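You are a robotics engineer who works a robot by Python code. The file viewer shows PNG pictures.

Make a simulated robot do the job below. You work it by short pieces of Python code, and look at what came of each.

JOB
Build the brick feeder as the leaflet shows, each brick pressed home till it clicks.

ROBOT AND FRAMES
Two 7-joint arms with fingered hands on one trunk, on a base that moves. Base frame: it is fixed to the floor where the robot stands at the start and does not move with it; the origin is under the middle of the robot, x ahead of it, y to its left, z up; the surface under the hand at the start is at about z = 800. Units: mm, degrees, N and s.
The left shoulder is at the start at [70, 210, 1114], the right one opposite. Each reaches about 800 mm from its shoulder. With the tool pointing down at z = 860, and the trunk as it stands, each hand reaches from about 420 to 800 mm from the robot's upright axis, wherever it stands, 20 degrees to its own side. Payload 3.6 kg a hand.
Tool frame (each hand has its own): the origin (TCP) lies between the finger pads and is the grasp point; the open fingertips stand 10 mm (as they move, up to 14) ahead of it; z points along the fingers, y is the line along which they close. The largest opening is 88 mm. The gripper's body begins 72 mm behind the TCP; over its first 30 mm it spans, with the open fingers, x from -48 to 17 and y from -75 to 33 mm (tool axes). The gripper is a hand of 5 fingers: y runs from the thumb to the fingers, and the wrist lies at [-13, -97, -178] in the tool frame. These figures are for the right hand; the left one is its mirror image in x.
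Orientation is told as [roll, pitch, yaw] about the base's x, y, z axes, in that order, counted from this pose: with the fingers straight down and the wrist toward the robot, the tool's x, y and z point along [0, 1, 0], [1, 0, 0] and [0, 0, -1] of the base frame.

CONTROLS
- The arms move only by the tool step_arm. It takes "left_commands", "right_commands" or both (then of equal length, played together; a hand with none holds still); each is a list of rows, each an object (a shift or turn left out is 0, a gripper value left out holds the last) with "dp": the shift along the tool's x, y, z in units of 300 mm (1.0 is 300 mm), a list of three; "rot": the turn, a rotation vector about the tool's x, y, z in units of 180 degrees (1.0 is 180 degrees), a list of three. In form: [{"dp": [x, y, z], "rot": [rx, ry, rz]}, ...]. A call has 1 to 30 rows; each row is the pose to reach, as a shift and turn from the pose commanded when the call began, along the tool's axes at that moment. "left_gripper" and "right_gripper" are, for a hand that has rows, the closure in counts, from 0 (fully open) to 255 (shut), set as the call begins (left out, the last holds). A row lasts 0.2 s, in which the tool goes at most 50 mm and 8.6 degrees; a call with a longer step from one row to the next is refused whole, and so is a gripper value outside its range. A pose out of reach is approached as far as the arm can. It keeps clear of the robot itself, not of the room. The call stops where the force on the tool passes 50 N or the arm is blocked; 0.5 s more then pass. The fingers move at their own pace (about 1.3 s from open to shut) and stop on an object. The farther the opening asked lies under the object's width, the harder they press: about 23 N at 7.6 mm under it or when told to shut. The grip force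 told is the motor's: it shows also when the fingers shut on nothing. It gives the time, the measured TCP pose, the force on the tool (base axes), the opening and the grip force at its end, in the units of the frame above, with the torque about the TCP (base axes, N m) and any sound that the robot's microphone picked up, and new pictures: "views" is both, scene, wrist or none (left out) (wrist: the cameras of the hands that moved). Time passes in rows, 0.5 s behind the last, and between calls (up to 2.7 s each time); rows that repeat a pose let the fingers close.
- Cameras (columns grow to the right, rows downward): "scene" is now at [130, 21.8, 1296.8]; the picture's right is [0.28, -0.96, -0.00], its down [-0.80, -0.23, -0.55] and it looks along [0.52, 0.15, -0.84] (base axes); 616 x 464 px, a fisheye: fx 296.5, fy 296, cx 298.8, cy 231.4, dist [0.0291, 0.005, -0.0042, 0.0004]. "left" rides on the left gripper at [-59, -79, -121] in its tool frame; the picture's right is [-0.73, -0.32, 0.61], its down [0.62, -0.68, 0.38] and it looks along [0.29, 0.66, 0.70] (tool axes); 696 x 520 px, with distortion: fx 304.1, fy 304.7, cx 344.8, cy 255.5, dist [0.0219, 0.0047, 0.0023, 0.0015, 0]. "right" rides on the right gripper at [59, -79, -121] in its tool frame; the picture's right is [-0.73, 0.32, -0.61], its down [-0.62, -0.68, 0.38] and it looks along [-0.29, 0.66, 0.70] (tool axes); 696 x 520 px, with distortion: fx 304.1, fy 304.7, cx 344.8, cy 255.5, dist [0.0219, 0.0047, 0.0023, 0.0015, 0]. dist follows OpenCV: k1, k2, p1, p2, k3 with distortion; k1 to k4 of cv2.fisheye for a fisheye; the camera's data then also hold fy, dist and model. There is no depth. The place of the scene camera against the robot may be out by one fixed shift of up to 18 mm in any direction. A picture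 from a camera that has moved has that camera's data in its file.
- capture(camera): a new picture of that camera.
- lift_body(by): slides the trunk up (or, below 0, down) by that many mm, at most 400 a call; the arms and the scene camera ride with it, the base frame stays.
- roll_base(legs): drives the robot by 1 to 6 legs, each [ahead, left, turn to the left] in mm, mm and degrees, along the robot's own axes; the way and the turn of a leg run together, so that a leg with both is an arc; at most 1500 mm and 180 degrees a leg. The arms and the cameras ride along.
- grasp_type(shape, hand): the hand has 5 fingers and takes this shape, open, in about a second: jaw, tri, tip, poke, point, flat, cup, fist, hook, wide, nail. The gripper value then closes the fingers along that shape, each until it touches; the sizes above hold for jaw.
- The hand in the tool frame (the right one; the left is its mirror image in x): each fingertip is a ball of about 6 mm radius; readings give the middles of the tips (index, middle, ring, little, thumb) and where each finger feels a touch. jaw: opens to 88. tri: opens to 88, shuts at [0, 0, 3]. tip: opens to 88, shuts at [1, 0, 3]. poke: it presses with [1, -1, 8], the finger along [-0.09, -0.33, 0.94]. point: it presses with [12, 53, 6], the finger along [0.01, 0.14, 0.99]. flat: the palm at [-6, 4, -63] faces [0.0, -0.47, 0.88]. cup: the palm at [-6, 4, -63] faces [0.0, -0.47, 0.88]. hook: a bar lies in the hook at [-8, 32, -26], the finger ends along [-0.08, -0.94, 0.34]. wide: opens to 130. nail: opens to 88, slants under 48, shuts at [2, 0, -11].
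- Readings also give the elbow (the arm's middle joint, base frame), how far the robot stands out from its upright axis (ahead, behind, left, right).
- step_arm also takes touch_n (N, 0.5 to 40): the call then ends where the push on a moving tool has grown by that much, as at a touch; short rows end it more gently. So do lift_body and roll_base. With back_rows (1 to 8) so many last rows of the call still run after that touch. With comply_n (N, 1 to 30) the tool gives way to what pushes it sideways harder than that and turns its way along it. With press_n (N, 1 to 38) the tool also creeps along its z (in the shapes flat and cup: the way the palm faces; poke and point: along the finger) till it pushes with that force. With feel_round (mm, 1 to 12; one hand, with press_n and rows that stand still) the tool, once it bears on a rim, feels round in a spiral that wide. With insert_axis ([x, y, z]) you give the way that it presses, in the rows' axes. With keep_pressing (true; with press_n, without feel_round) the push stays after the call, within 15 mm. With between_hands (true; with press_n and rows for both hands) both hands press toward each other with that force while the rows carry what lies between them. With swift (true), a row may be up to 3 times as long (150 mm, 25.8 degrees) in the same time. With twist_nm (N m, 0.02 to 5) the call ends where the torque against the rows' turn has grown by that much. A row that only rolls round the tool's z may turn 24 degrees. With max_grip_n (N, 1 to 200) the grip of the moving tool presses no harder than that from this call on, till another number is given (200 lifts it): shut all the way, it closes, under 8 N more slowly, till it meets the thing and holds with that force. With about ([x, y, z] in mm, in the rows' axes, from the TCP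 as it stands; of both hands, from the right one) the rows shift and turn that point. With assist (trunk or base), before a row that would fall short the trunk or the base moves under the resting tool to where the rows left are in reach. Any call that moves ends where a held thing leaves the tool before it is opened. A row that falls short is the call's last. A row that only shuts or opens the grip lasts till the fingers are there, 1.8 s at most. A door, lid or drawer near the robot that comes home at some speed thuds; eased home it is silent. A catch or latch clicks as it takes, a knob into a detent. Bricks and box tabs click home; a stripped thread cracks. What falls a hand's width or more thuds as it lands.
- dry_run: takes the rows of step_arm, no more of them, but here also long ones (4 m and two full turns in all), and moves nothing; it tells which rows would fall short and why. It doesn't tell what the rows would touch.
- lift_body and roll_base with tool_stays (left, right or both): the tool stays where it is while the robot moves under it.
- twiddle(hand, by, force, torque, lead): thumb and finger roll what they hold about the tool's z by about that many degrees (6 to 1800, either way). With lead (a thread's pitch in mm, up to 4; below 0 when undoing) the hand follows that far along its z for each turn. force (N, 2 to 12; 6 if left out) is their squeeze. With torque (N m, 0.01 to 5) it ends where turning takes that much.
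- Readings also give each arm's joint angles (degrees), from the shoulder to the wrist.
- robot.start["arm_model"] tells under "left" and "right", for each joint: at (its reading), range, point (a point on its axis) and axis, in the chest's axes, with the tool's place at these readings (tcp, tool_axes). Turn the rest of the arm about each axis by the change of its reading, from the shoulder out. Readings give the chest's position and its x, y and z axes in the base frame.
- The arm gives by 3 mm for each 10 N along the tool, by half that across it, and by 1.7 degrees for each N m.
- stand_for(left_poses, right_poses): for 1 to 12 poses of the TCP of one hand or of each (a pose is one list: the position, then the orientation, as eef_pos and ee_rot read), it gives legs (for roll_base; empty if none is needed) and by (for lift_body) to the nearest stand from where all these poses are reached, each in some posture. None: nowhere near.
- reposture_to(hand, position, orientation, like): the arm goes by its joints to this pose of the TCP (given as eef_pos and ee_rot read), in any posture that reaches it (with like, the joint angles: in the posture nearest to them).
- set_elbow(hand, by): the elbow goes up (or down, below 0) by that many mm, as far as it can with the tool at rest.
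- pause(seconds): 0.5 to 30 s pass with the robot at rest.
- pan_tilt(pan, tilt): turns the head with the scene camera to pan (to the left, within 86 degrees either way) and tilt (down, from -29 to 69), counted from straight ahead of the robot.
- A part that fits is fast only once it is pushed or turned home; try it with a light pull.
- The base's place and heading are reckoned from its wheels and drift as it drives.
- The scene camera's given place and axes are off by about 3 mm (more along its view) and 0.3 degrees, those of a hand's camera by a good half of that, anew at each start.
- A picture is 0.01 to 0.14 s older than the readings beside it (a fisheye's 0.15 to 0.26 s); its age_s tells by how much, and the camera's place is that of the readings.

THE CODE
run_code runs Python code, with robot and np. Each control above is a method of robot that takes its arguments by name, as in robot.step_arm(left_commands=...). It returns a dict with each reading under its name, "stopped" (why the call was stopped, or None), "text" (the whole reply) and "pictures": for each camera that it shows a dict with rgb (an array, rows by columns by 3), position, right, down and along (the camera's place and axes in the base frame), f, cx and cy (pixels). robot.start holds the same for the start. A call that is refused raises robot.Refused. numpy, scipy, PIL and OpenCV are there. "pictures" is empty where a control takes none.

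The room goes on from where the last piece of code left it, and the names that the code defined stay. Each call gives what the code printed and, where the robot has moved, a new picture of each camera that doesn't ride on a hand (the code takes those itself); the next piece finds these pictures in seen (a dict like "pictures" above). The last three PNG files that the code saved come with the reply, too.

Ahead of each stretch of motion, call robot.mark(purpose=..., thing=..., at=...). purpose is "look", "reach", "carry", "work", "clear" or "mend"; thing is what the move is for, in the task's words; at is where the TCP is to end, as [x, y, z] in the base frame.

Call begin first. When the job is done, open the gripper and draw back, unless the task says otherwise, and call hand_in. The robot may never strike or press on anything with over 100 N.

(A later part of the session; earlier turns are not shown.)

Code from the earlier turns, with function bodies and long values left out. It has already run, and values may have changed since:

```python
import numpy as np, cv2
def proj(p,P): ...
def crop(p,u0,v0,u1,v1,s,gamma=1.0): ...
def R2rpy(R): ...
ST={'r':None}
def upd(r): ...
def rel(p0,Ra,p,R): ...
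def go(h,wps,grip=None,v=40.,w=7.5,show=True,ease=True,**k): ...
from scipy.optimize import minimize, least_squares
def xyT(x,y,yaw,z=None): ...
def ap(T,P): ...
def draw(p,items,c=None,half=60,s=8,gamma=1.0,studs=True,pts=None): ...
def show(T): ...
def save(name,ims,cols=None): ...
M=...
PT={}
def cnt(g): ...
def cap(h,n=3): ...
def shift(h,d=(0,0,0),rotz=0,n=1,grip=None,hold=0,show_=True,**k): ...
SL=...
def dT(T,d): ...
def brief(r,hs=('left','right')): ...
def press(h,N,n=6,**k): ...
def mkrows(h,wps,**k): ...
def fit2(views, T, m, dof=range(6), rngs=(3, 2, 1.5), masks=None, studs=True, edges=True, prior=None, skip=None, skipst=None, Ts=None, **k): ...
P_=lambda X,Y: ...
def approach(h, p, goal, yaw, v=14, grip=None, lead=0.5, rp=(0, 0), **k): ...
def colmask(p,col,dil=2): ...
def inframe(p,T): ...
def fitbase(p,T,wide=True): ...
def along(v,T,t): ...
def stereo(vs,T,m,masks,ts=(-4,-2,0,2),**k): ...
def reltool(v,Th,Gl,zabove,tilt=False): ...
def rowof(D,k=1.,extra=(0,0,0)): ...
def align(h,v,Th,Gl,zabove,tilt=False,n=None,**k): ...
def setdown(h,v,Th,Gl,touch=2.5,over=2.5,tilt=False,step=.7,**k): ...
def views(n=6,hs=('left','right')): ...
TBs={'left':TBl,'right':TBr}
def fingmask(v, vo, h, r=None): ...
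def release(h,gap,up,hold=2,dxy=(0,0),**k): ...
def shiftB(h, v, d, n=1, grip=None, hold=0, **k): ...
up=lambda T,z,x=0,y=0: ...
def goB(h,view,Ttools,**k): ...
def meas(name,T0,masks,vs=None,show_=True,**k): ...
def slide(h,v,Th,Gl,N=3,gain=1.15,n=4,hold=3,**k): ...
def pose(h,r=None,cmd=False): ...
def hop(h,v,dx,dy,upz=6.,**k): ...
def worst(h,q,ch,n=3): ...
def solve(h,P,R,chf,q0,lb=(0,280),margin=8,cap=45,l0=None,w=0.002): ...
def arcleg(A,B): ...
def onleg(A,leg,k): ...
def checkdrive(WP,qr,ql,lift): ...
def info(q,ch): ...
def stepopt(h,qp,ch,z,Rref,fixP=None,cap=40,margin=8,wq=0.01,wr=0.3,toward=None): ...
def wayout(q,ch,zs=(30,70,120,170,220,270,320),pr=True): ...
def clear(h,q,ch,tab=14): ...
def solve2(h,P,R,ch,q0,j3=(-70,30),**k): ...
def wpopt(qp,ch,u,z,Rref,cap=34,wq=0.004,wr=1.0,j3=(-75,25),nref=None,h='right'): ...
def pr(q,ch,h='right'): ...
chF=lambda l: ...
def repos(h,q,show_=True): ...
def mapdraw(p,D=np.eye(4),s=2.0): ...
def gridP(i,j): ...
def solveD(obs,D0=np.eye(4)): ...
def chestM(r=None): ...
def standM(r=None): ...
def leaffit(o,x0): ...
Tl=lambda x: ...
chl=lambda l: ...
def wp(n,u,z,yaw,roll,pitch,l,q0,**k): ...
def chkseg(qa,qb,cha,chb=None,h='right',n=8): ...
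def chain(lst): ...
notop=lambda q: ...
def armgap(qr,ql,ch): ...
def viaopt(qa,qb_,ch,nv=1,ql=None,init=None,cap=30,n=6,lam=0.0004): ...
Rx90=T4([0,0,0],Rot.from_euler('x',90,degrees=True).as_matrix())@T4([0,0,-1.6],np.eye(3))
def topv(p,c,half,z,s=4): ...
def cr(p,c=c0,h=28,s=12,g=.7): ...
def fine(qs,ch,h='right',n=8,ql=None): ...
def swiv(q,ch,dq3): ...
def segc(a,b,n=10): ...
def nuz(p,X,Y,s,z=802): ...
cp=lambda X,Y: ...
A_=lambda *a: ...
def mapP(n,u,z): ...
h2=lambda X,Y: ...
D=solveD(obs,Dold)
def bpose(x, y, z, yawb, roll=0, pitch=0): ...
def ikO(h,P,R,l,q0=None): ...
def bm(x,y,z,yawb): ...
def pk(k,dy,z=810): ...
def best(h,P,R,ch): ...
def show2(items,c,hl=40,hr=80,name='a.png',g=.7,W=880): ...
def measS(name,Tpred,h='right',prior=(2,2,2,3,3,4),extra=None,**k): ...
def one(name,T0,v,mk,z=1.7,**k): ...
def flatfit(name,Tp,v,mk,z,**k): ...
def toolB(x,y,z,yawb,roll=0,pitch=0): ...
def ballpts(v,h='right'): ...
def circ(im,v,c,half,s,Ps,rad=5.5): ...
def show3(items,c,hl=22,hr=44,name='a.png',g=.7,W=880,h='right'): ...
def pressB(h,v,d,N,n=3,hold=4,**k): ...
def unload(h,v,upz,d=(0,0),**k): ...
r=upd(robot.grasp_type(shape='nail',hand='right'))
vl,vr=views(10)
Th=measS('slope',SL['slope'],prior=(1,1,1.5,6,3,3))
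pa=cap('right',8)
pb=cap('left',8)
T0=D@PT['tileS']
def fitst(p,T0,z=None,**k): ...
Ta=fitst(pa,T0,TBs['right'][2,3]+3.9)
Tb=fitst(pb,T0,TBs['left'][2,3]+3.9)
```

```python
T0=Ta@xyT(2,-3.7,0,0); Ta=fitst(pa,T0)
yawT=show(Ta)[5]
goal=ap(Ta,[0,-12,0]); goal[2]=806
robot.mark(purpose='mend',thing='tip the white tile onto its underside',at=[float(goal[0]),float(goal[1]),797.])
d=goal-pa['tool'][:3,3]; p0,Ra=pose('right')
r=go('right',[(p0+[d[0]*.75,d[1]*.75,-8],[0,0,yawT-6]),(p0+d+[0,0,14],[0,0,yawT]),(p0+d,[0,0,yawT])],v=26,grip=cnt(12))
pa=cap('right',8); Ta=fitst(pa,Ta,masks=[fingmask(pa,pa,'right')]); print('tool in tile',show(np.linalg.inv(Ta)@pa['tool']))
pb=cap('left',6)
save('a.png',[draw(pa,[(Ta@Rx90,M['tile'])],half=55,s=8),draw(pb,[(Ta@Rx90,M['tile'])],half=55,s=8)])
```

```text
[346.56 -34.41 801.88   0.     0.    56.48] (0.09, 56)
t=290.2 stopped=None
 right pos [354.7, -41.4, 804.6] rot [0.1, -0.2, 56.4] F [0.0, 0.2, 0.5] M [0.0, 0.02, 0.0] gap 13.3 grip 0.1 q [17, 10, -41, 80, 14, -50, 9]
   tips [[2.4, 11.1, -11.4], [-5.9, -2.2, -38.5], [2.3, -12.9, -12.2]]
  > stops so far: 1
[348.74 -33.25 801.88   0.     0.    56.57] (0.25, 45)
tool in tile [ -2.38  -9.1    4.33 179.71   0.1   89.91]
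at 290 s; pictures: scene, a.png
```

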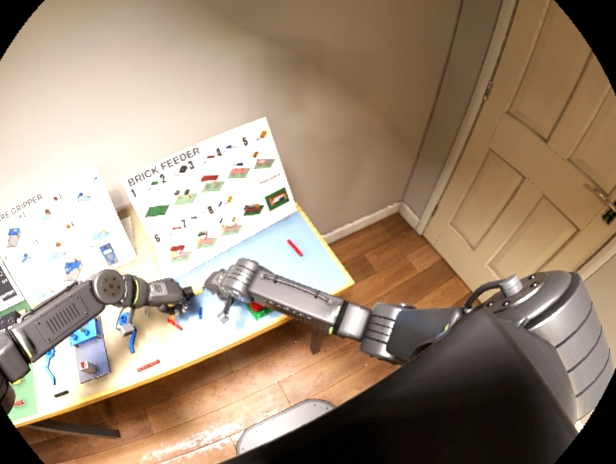

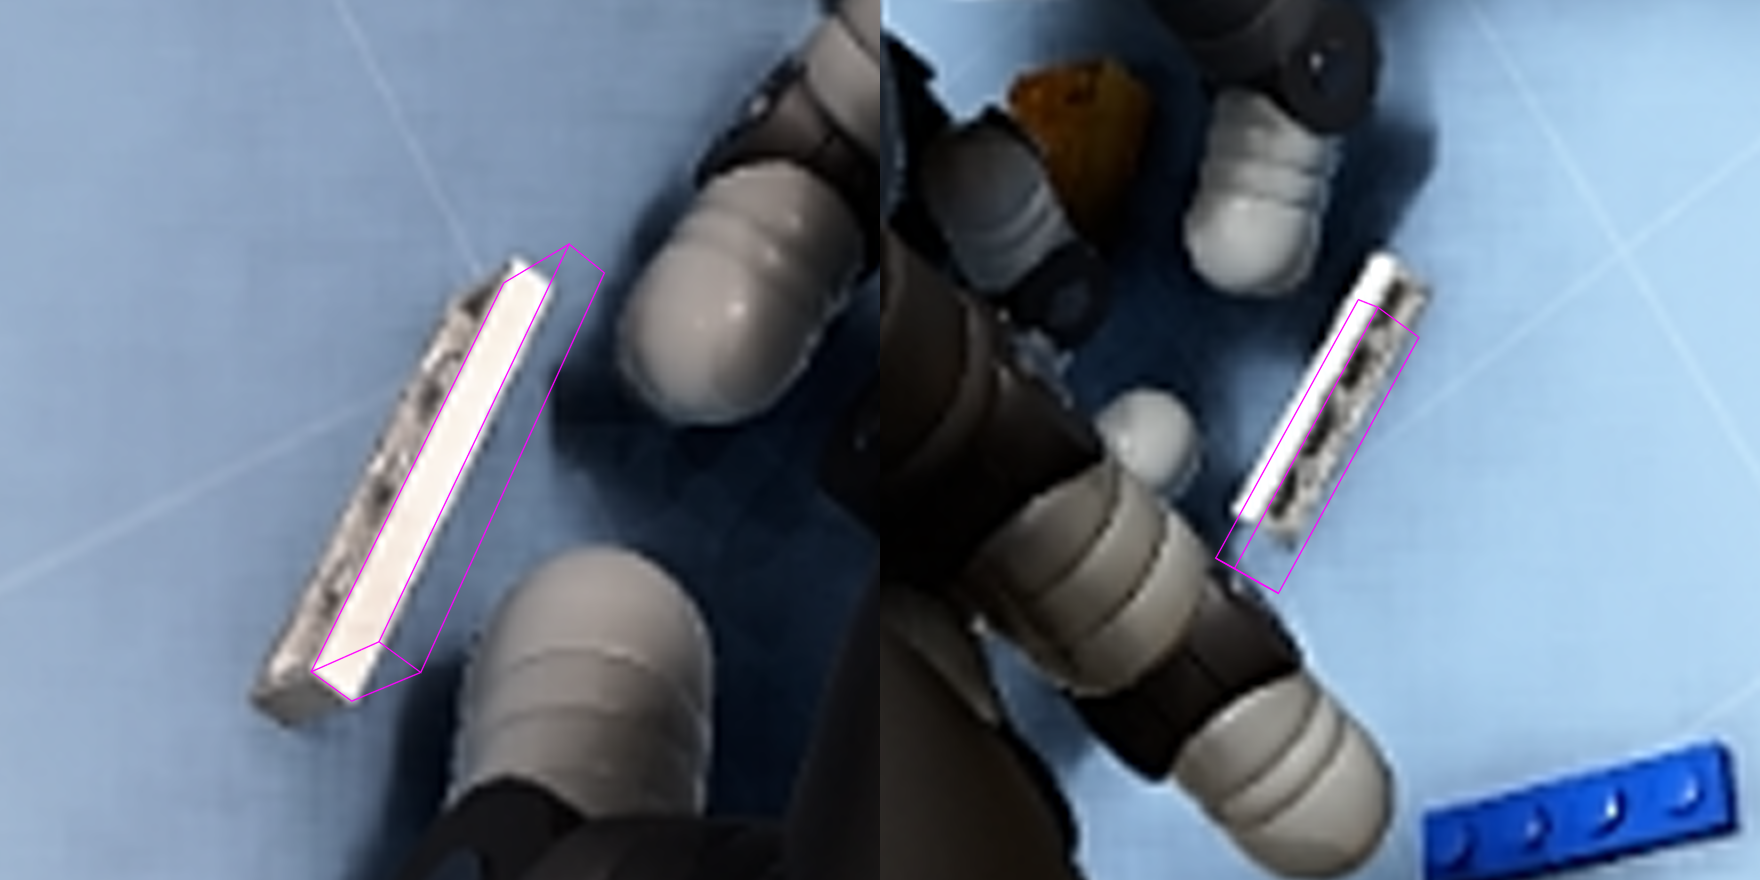

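```python
Ta=fitst(pa,Ta@xyT(-2,3.2,0,0),masks=[fingmask(pa,pa,'right')]); tt=show(np.linalg.inv(Ta)@pa['tool']); print('tool in tile',tt)
ex=Ta[:3,1]; p0,Ra=pose('right')
start=-12.5-tt[1]; push=-4.0-tt[1]
rows=[rel(p0,Ra,p0+ex*s+[0,0,dz],Ra) for s,dz in((start,-4),(start,-7),(start+2,-7),(start+4,-7),(start+6,-7),(push,-7))]
r=upd(robot.step_arm(right_commands=rows)); brief(r,('right',))
pa=cap('right',8); pb=cap('left',6)
T0=xyT(*ap(Ta,[0,5.8,0])[:2],yawT,798.2)
Tf,e=fit2([pa],T0,M['tile'],dof=(0,1,5),rngs=(4,3,2,1.5),studs=False,inner=True,skip=notop); print(show(Tf),e,'tool in tile',show(np.linalg.inv(Tf)@pa['tool']))
save('a.png',[draw(pa,[(Tf,M['tile'])],half=55,s=8),draw(pb,[(Tf,M['tile'])],half=55,s=8)])
```

```text
[344.24 -35.07 801.88   0.     0.    56.23] (0.28, 56)
tool in tile [  1.69 -11.84   4.33 179.71   0.1   90.25]
t=291.8 stopped=None
 right pos [349.1, -38.5, 799.6] rot [0.1, -0.1, 56.4] F [1.2, -0.5, -0.2] M [-0.03, 0.01, 0.01] gap 12.5 grip 0.0 q [16, 10, -42, 79, 12, -49, 10]
   tips [[2.4, 11.1, -11.4], [-6.5, -4.0, -39.1], [1.6, -12.8, -11.5]]
  > stops so far: 1
[338.05 -32.4  798.2    0.     0.    56.6 ] (0.08, 52) tool in tile [  1.69 -10.56   1.   179.85  -0.02  89.96]
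at 292 s; pictures: scene, a.png
```

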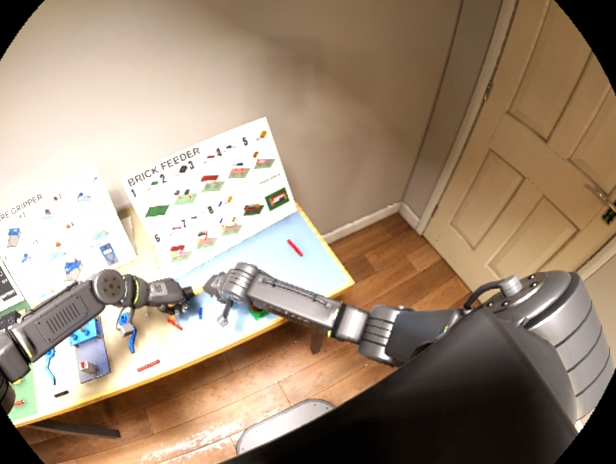

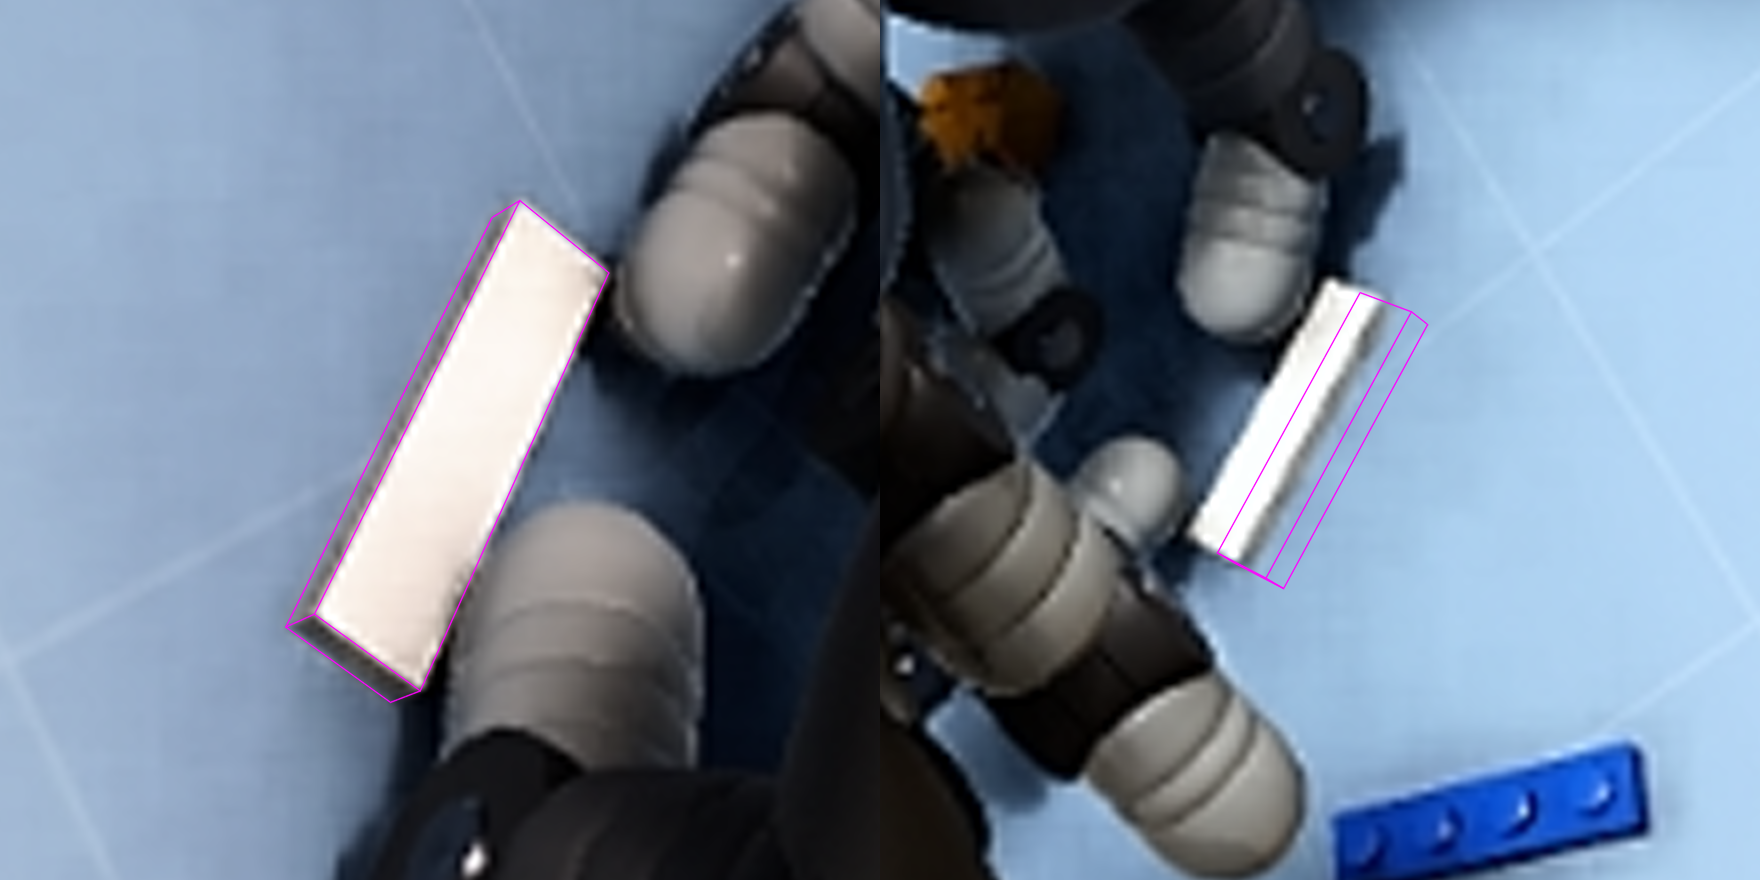

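```python
robot.mark(purpose='reach',thing='white 1x4 tile',at=[float(Tf[0,3]),float(Tf[1,3]),796.])
goal=ap(Tf,[1.3,-1.8,0]); d=goal-pa['tool'][:3,3]; p0,Ra=pose('right')
rows=[rel(p0,Ra,p0+[d[0]*k,d[1]*k,dz],Ra) for k,dz in((0,4),(.3,5),(.7,5),(1,4),(1,3))]
r=upd(robot.step_arm(right_commands=rows,right_gripper=cnt(42))); brief(r,('right',))
pa=cap('right',8); pb=cap('left',6)
Tf,e=fit2([pa],Tf,M['tile'],dof=(0,1,5),rngs=(4,3,2,1.5),studs=False,inner=True,skip=notop); print(show(Tf),e,'tool in tile',show(np.linalg.inv(Tf)@pa['tool']))
tp=np.array(r['right_fingertips']); print([ap(np.linalg.inv(Tf)@pa['tool'],tp[i]).round(1) for i in(0,4)])
save('a.png',[draw(pa,[(Tf,M['tile'])],half=73,s=6),draw(pb,[(Tf,M['tile'])],half=73,s=6)])
```

```text
t=293.2 stopped=None
 right pos [341.5, -32.9, 802.3] rot [0.1, -0.1, 56.4] F [0.3, 0.4, -0.5] M [-0.04, -0.05, 0.01] gap 42.3 grip 0.1 q [16, 9, -42, 80, 11, -50, 10]
   tips [[0.7, 27.3, -10.0], [-6.5, -4.0, -39.1], [-0.6, -27.5, -11.0]]
  > stops so far: 1
[339.21 -30.98 798.2    0.     0.    56.73] (0.11, 52) tool in tile [  1.04  -0.53   4.49 179.88   0.02  89.84]
[array([28.3,  0.1, 14.5]), array([-26.5,  -1.1,  15.4])]
at 293 s; pictures: scene, a.png
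```

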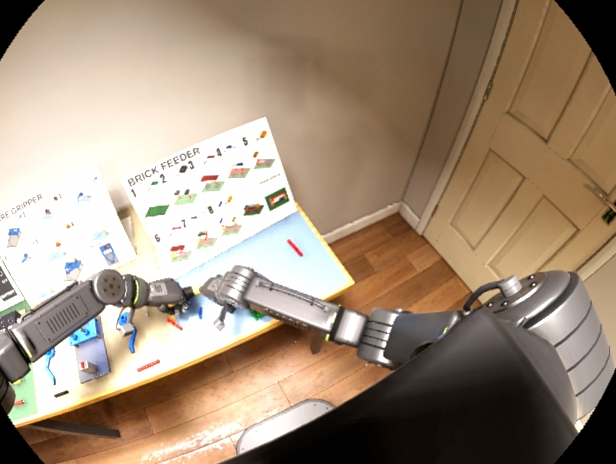

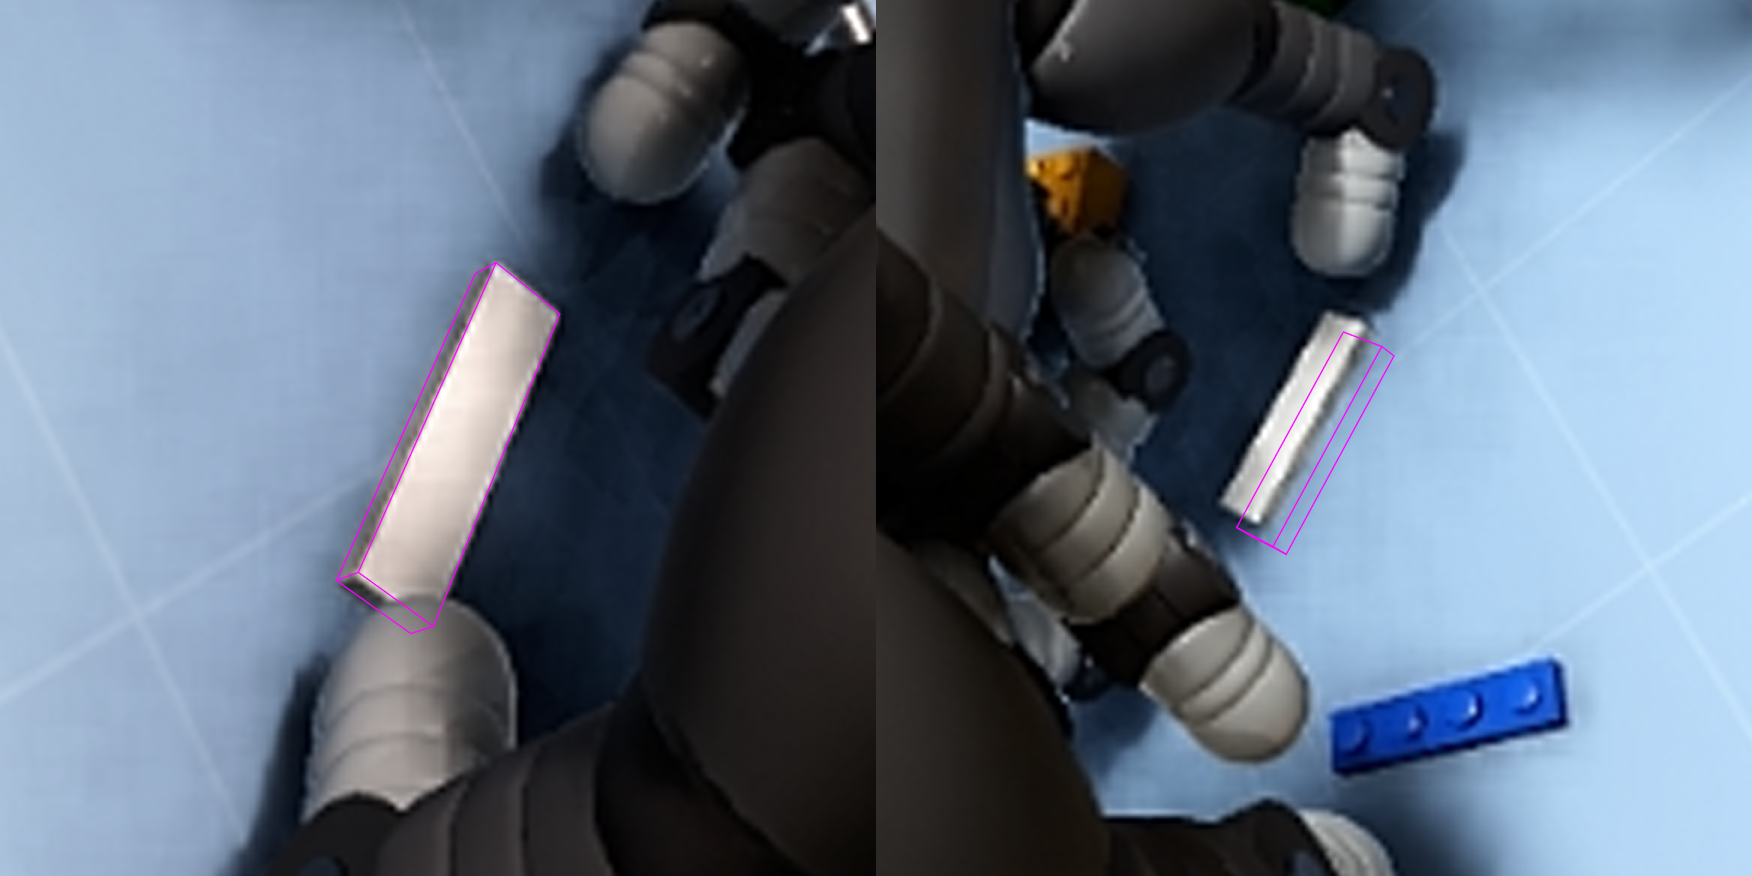

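```python
r=upd(robot.step_arm(right_commands=[{'dp':[0,0,0]}]*4,press_n=3)); brief(r,('right',))
r=upd(robot.step_arm(right_commands=[{'dp':[0,0,0]}]*7,press_n=3,right_gripper=255,max_grip_n=5)); brief(r,('right',))
pa0=cap('right',4); pb0=cap('left',4)
robot.mark(purpose='carry',thing='white 1x4 tile',at=[float(x) for x in ap(TBs['right'],[-8,-4,15])])
r=shift('right',(0,0,9),n=2)
pa=cap('right',6); pb=cap('left',6)
save('a.png',[crop(pa0,250,250,396,396,6,.8),crop(pb0,300,170,446,316,6,.8),crop(pa,250,250,396,396,6,.8),crop(pb,300,170,446,316,6,.8)],cols=2)
```

```text
t=294.6 stopped=None
 right pos [341.1, -31.0, 797.3] rot [0.1, -0.1, 56.4] F [-0.3, -0.1, -0.2] M [-0.03, 0.0, 0.03] gap 42.3 grip 0.0 q [16, 8, -42, 79, 11, -49, 10]
   tips [[0.7, 27.3, -10.0], [-6.5, -4.0, -39.1], [-0.6, -27.5, -11.0]]
  > right_mean force: [-0.15, 0.3, 0.1]
  > stops so far: 1
t=297.7 stopped=None
 right pos [341.2, -31.0, 797.4] rot [0.1, -0.2, 56.4] F [0.2, 0.5, 2.8] M [0.01, 0.01, -0.01] gap 24.6 grip 5.0 q [16, 8, -42, 79, 11, -49, 10]
   tips [[2.5, 14.6, -9.6], [-6.6, -1.8, -48.1], [1.9, -25.3, -11.3]]
  > right_mean force: [0.28, -0.44, 3.39]
  > right_touch: [[-0.9, 10.7, -5.0], -, -, -, [-2.5, -20.9, -5.3]]
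  > stops so far: 1
t=298.6 stopped=None
 right pos [342.3, -33.2, 805.5] rot [0.1, -0.1, 56.4] F [-0.3, -0.1, 0.5] M [0.01, 0.01, 0.01] gap 24.1 grip 5.3 q [16, 9, -42, 81, 11, -51, 10]
   tips [[2.5, 14.6, -9.6], [-6.6, -1.8, -48.1], [1.9, -25.3, -11.3]]
  > right_touch: [[-0.5, 11.2, -5.4], -, -, -, [-2.4, -20.5, -4.0]]
  > stops so far: 1
at 299 s; pictures: scene, a.png
```

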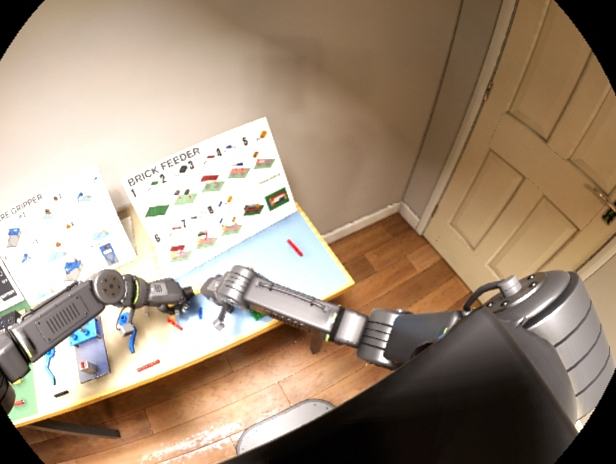

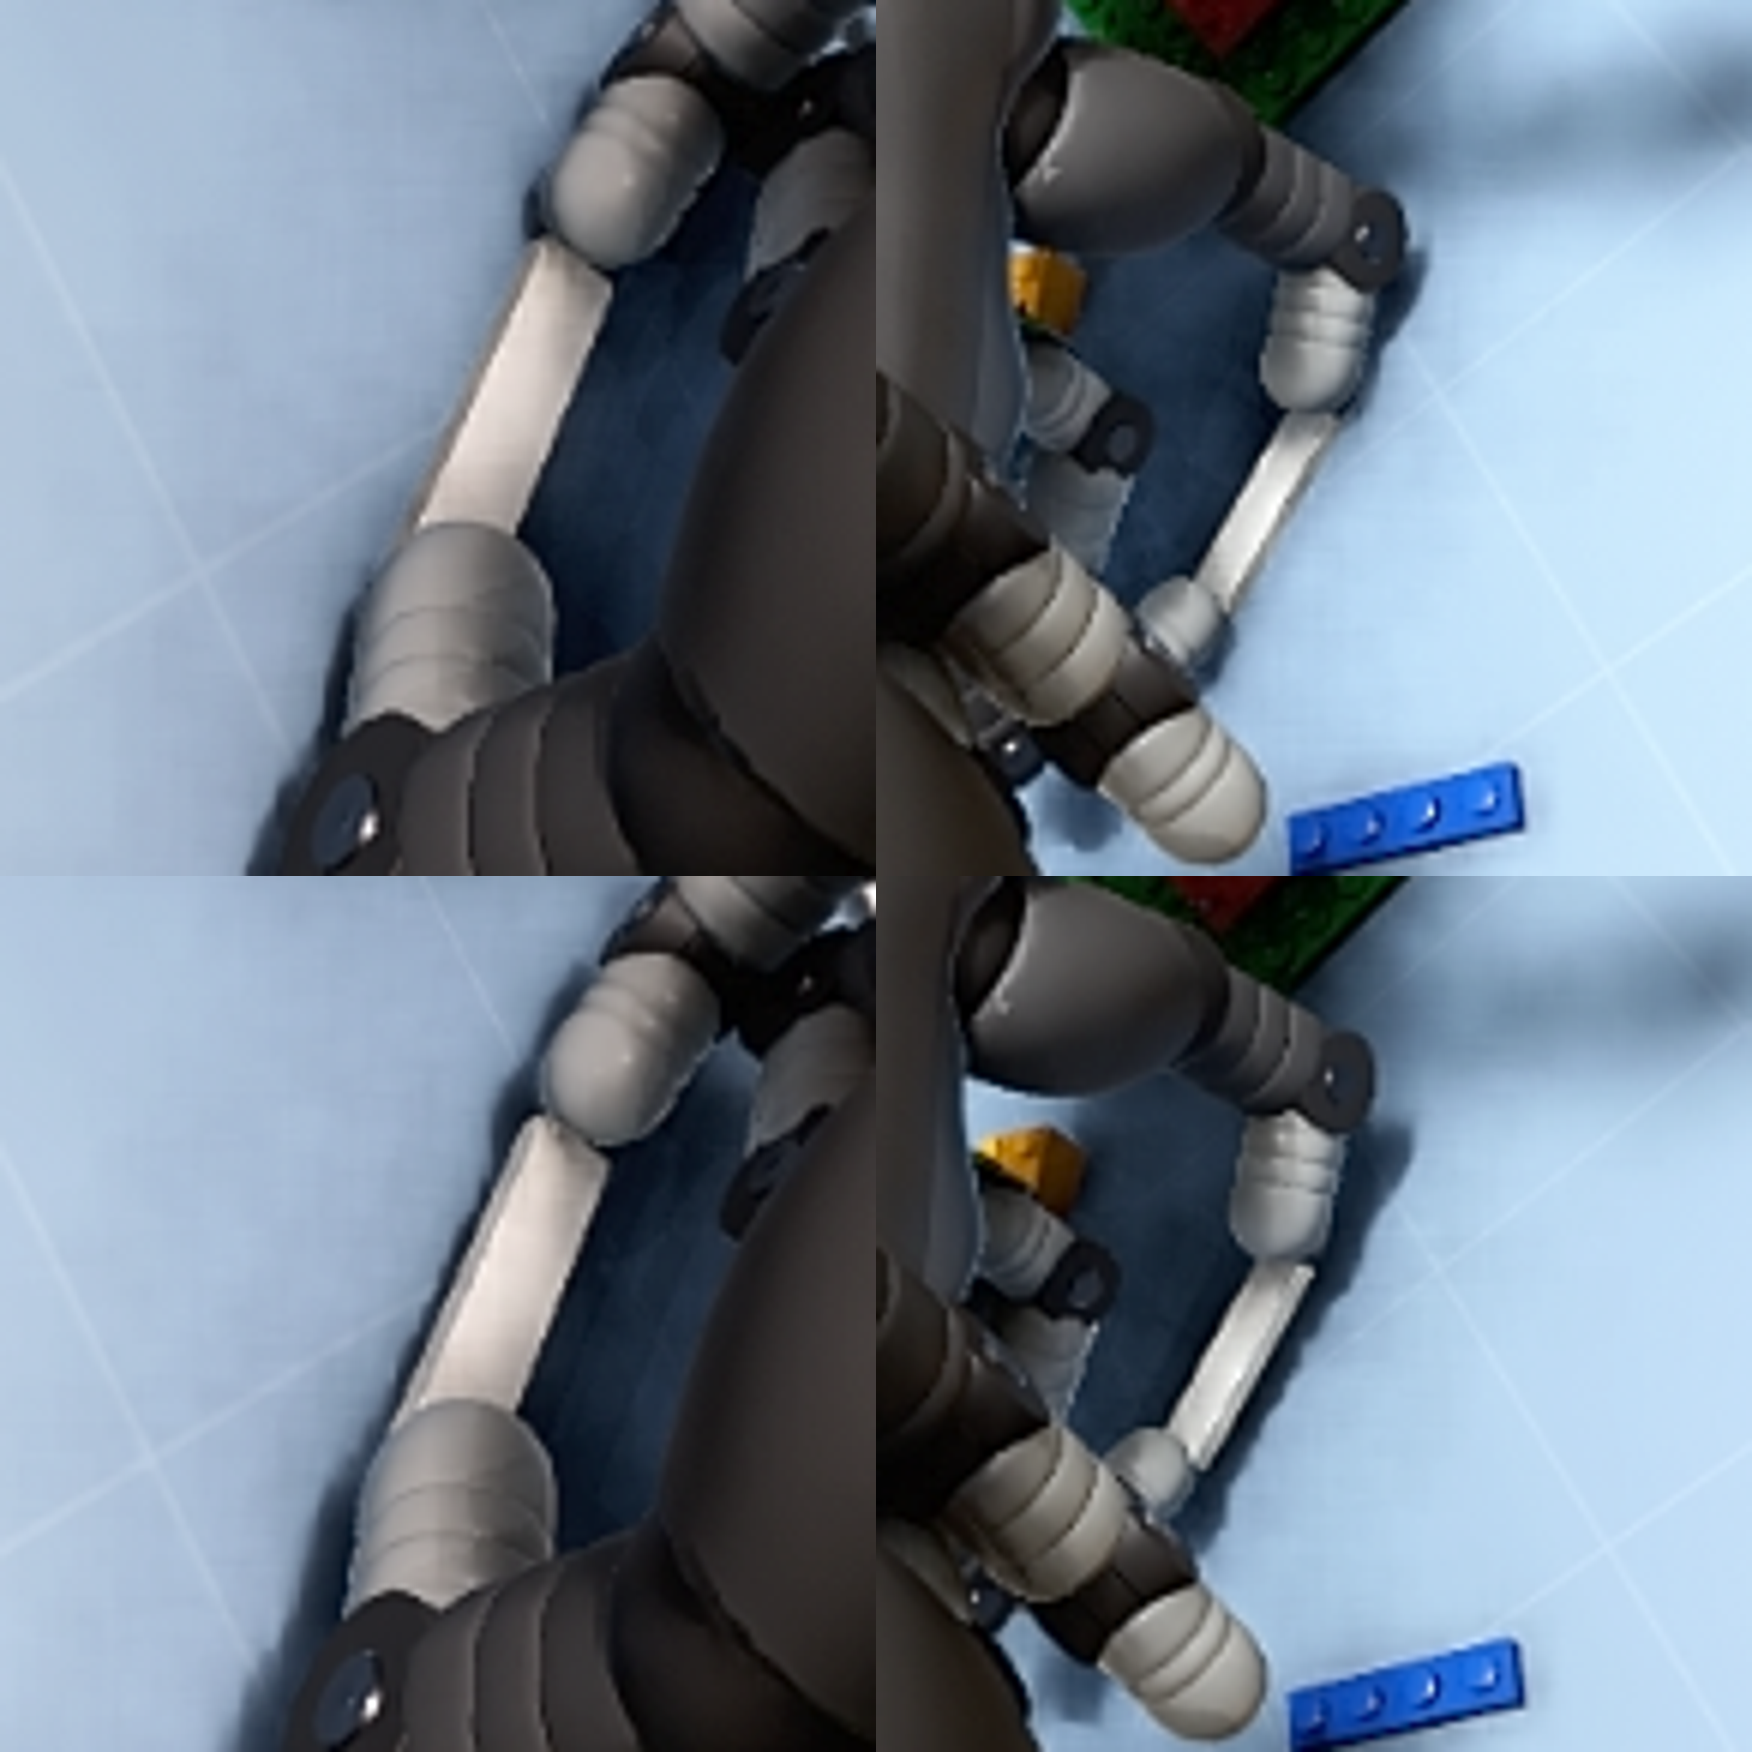

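```python
T0=pa['tool']@np.linalg.inv(pa0['tool'])@Tf@xyT(-3.5,0,0,0)
mk_=fingmask(pa,pa,'right')
Tq,e=fit2([pa],T0,M['tile'],dof=(0,1,5),rngs=(5,3,2),studs=False,inner=True,skip=notop,masks=[mk_]); ThT=np.linalg.inv(pa['tool'])@Tq; print('tile in tool',show(ThT),e)
G=SL['tile']@xyT(0,0,180,0)
Tg=TBs['right']@up(G,13,x=-1)@np.linalg.inv(ThT); print(show(Tg),R2rpy(Tg[:3,:3]))
yawG=R2rpy(Tg[:3,:3])[2]; p0,Ra=pose('right'); off=p0-pa['tool'][:3,3]; Pg=Tg[:3,3]+off
wps=[(p0+(Pg-p0)*[.15,.15,0]+[0,0,22],[0,0,56.4+.15*(yawG-56.4)]),(p0+(Pg-p0)*[.75,.75,0]+[0,0,32],[0,0,56.4+.8*(yawG-56.4)]),(Pg+[0,0,5],[0,0,yawG]),(Pg,[0,0,yawG])]
r=go('right',wps,v=22,w=7.5)
vl,vr=views(6)
Tp=vr['tool']@ThT; print(show(Tp))
show2([(Tp,M['tile'])],Tp[:3,3],hl=27,hr=73)
```

```text
tile in tool [   1.05   -5.13   -1.21 -179.99   -0.22   89.52] (0.13, 42)
[ 341.23 -141.22  825.79  179.8     0.06 -148.92] [ -0.06  -0.2  121.08]
t=301.5 stopped=stopped in row 11 (right hand): the held thing left the tool; the commanded pose is now the measured one
 right pos [341.0, -142.3, 829.8] rot [0.2, -0.1, 121.0] F [0.3, 0.5, 0.2] M [0.02, 0.0, -0.02] gap 11.7 grip 5.1 q [29, 31, -53, 80, 78, -63, -71]
   tips [[3.3, 4.4, -11.7], [-6.6, -1.8, -48.1], [1.0, -17.9, -11.8]]
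  > right_touch: [-, -, -, -, [-0.7, -14.7, -6.1]]
  > stops so far: 1
base left [ 350.53 -154.26  800.38    0.09   -0.17  -58.32] (0.12, 516)
base right [ 346.31 -154.72  797.8    -0.17   -0.15  -58.36] (0.12, 408)
[ -8.32  -0.19  30.49  -0.11  -0.08 179.9 ]
Traceback (most recent call last):
  File "code179", line 11, in <module>
    show2([(Tp,M['tile'])],Tp[:3,3],hl=27,hr=73)
    ~~~~~^^^^^^^^^^^^^^^^^^^^^^^^^^^^^^^^^^^^^^^
  File "code164", line 3, in show2
    save(name,[draw(vl,items,c=proj(vl,c).ravel(),half=hl,s=W//(2*hl),gamma=g),draw(vr,items,c=proj(vr,c).ravel(),half=hr,s=W//(2*hr),gamma=g)])
    ~~~~^^^^^^^^^^^^^^^^^^^^^^^^^^^^^^^^^^^^^^^^^^^^^^^^^^^^^^^^^^^^^^^^^^^^^^^^^^^^^^^^^^^^^^^^^^^^^^^^^^^^^^^^^^^^^^^^^^^^^^^^^^^^^^^^^^^^^^^^
ValueError: all the input array dimensions except for the concatenation axis must match exactly, but along dimension 0, the array at index 0 has size 864 and the array at index 1 has size 876
at 302 s; pictures: scene
```

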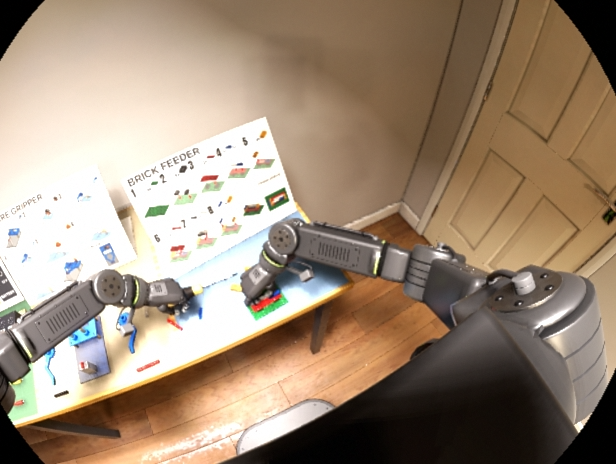

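```python
def show2(items,c,hl=40,hr=80,name='a.png',g=.7,W=880):
    c=np.array(c,float); o=[]
    for v,hh in((vl,hl),(vr,hr)):
        o.append(cv2.resize(np.array(draw(v,items,c=proj(v,c).ravel(),half=hh,s=max(1,round(W/(2*hh))),gamma=g)),(W,W),interpolation=cv2.INTER_AREA))
    save(name,o)
vl,vr=views(8)
show2([],[-10,0,22],hl=55,hr=110)
r=upd(robot.capture(camera='scene')) if False else None
```

```text
base left [ 350.52 -154.24  800.4     0.09   -0.17  -58.32] (0.12, 514)
base right [ 346.31 -154.71  797.78   -0.18   -0.13  -58.36] (0.12, 405)
at 302 s; pictures: a.png
```

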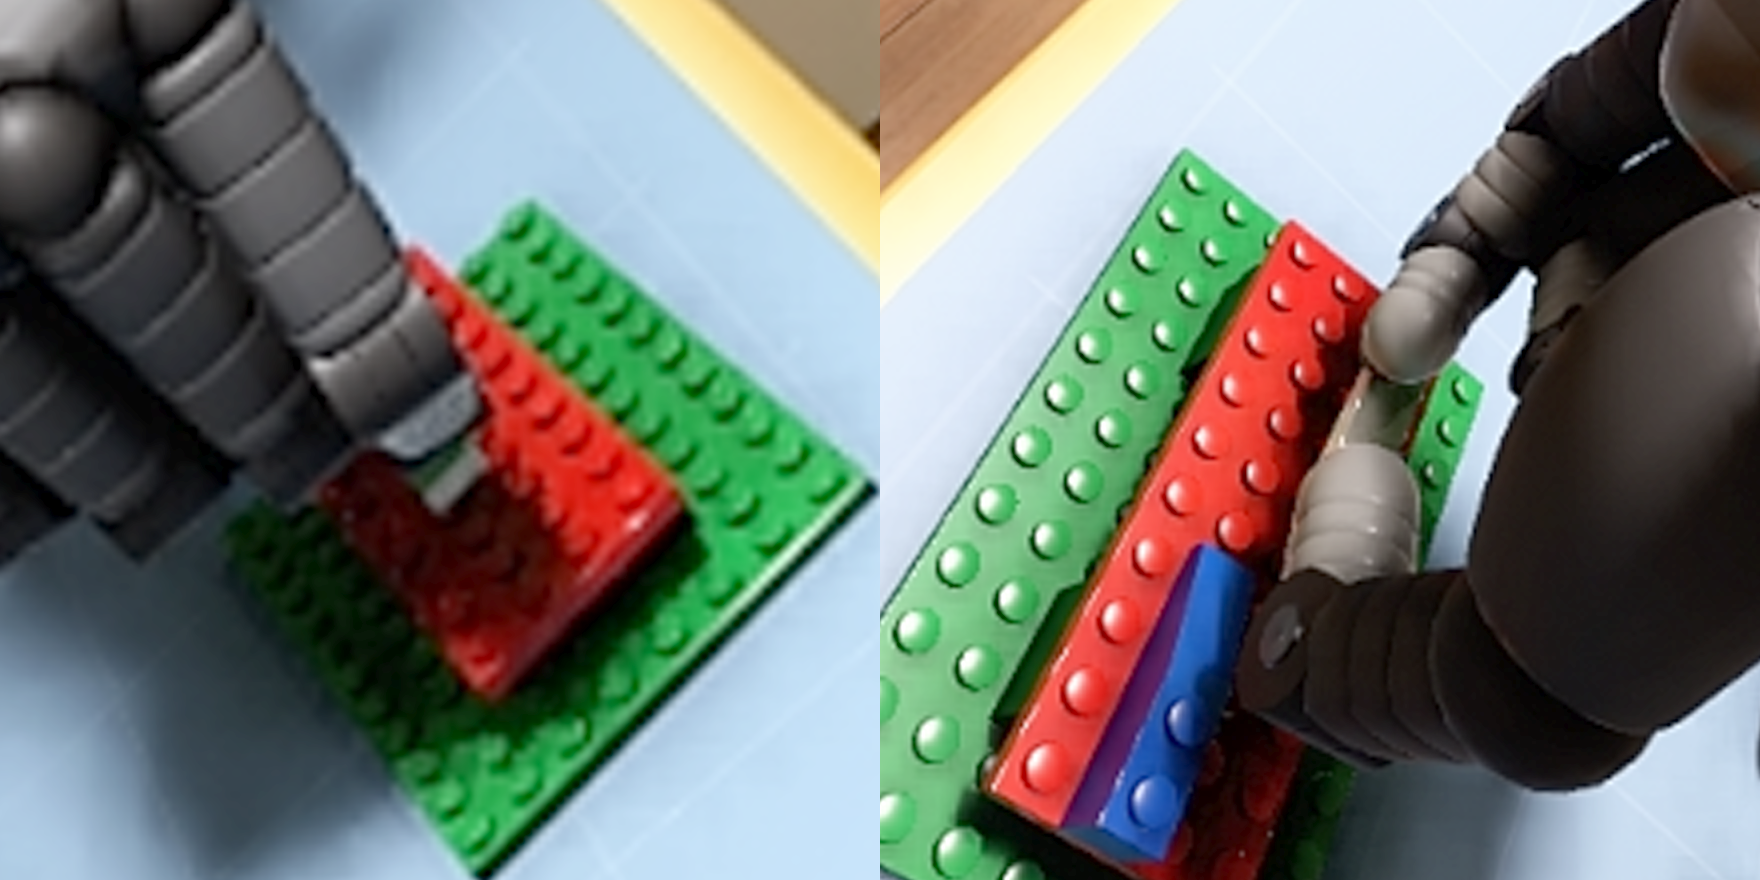

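```python
vl,vr=views(12)
cl=np.array(proj(vl,np.array([-18,0,26.]))).ravel(); crr=np.array(proj(vr,np.array([-10,0,30.]))).ravel(); print(cl,crr)
a=crop(vl,int(cl[0])-22,int(cl[1])-22,int(cl[0])+22,int(cl[1])+22,20,.55); b=crop(vr,int(crr[0])-44,int(crr[1])-44,int(crr[0])+44,int(crr[1])+44,10,.55)
save('a.png',[a,b]); print(show(vr['tool']),vl['position'],vr['position'])
```

```text
base left [ 350.51 -154.22  800.41    0.09   -0.17  -58.32] (0.12, 513)
base right [ 346.31 -154.71  797.79   -0.17   -0.14  -58.36] (0.12, 406)
[351.75 148.42] [332.39 318.29]
[-13.45   0.91  29.32 179.71   0.12 -90.58] [-276.65    1.48  190.92] [ 65.56 -59.16 149.79]
at 302 s; pictures: a.png
```

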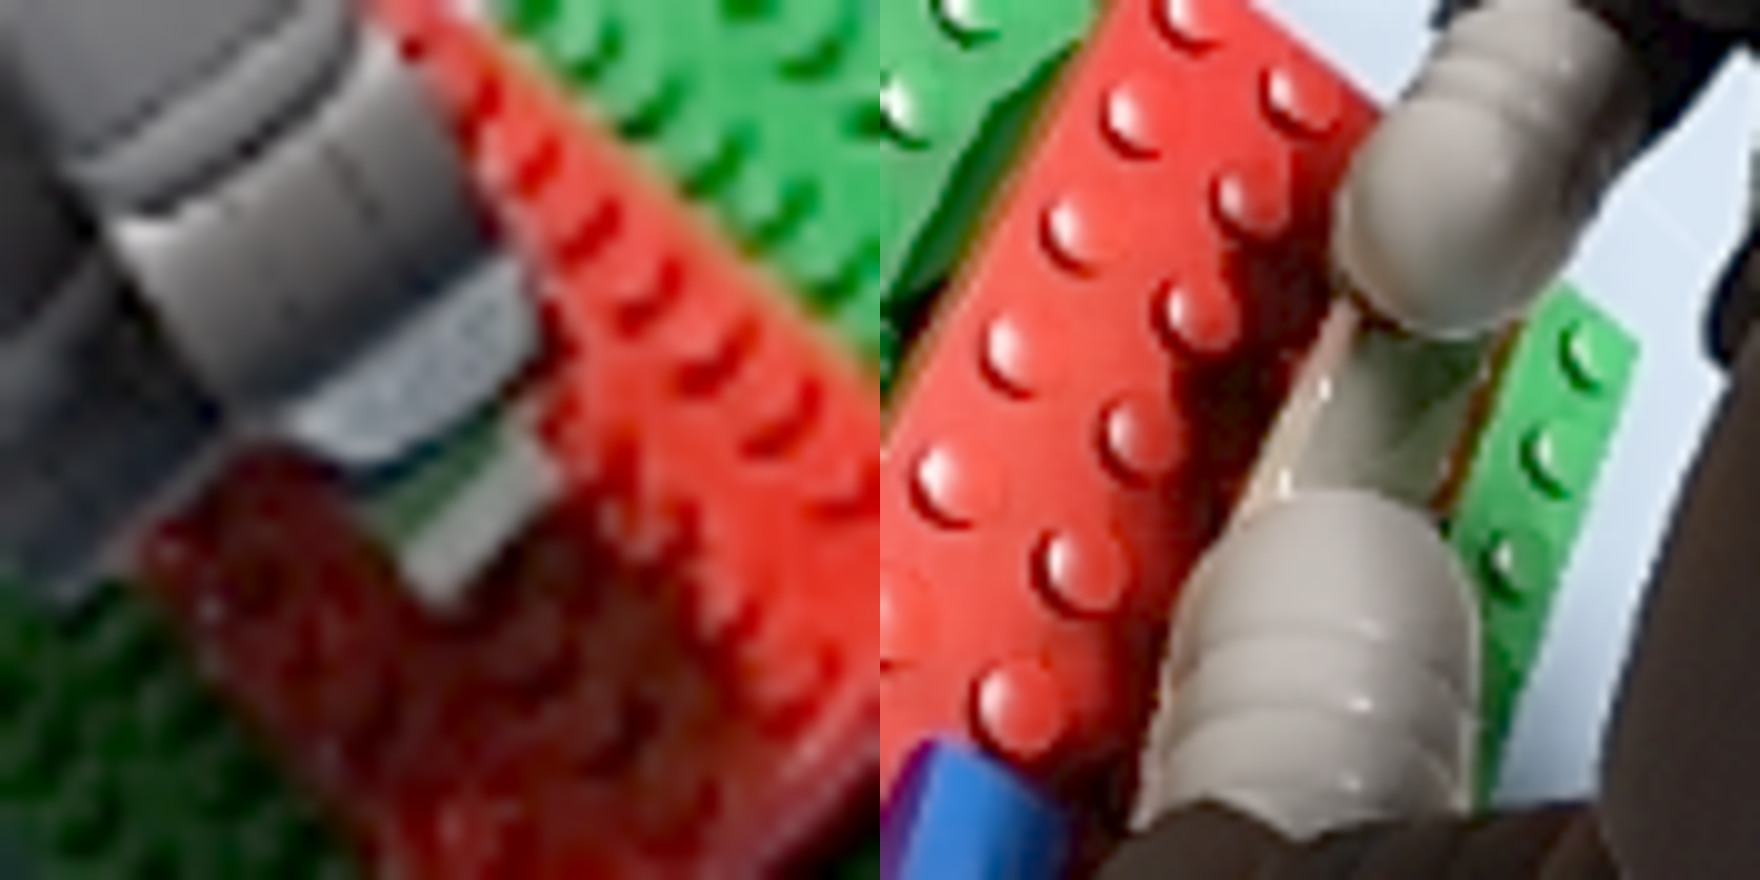

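```python
cL=lambda X,Y:np.array([329+(X+.5)/20-.5,126+(Y+.5)/20-.5]); cR=lambda X,Y:np.array([288+(X-880+.5)/10-.5,274+(Y+.5)/10-.5])
def lined(v,T,A,B,uv):
    a,b=proj(v,ap(T,[A,B])); t=(b-a)/np.linalg.norm(b-a); w=uv-a; return t[0]*w[1]-t[1]*w[0]
touch=ap(vr['tool'],[-0.7,-14.7,-6.1]); print('touch',touch,[ap(vr['tool'],np.array(ST['r']['right_fingertips'][i])).round(1) for i in(0,4)])
def f(d):
    T=dT(T00,d); o=[]
    for Q,uv in(([-15.9,3.9,3.2],(398,565)),([-15.9,-3.9,3.2],(515,428)),([-15.9,3.9,0],(438,612)),([-15.9,-3.9,0],(565,482))): o+=list((proj(vl,ap(T,Q)).ravel()-cL(*uv))/.6)
    for y,z,pp in((-3.9,3.2,[(1358,310),(1325,395),(1285,492)]),(-3.9,0,[(1328,318),(1270,435),(1212,548)]),(3.9,3.2,[(1500,345),(1445,490)])):
        for uv in pp: o.append(lined(vr,T,[-16,y,z],[16,y,z],cR(*uv))/.4)
    e=ap(T,[15.9,0,3.2])-touch; o+=[e[0]/1.0,e[2]/1.5]
    return np.array(o)
T00=xyT(-15,0,0,30)
s=least_squares(f,np.zeros(6)); Thang=dT(T00,s.x); print(show(Thang),s.fun.round(1))
print('ends',ap(Thang,[[-15.9,0,0],[15.9,0,0]]))
a=draw(vl,[(Thang,M['tile'])],c=cl,half=22,s=20,gamma=.55); b=draw(vr,[(Thang,M['tile'])],c=crr,half=44,s=10,gamma=.55); save('a.png',[a,b])
```

```text
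touch [ 1.28  1.44 35.34] [array([-17.8,  -2.4,  41. ]), array([ 4.5, -0.3, 41. ])]
[-15.01   0.4   31.27  -2.23  -4.89  -4.2 ] [-0.3  0.1  0.1  0.8 -0.2 -0.6 -0.6 -0.4  1.1 -0.2 -1.3 -0.2  0.5  1.6 -0.4 -1.4 -0.8  0.3]
ends [[-30.81   1.56  29.91]
 [  0.79  -0.76  32.62]]
at 302 s; pictures: a.png
```

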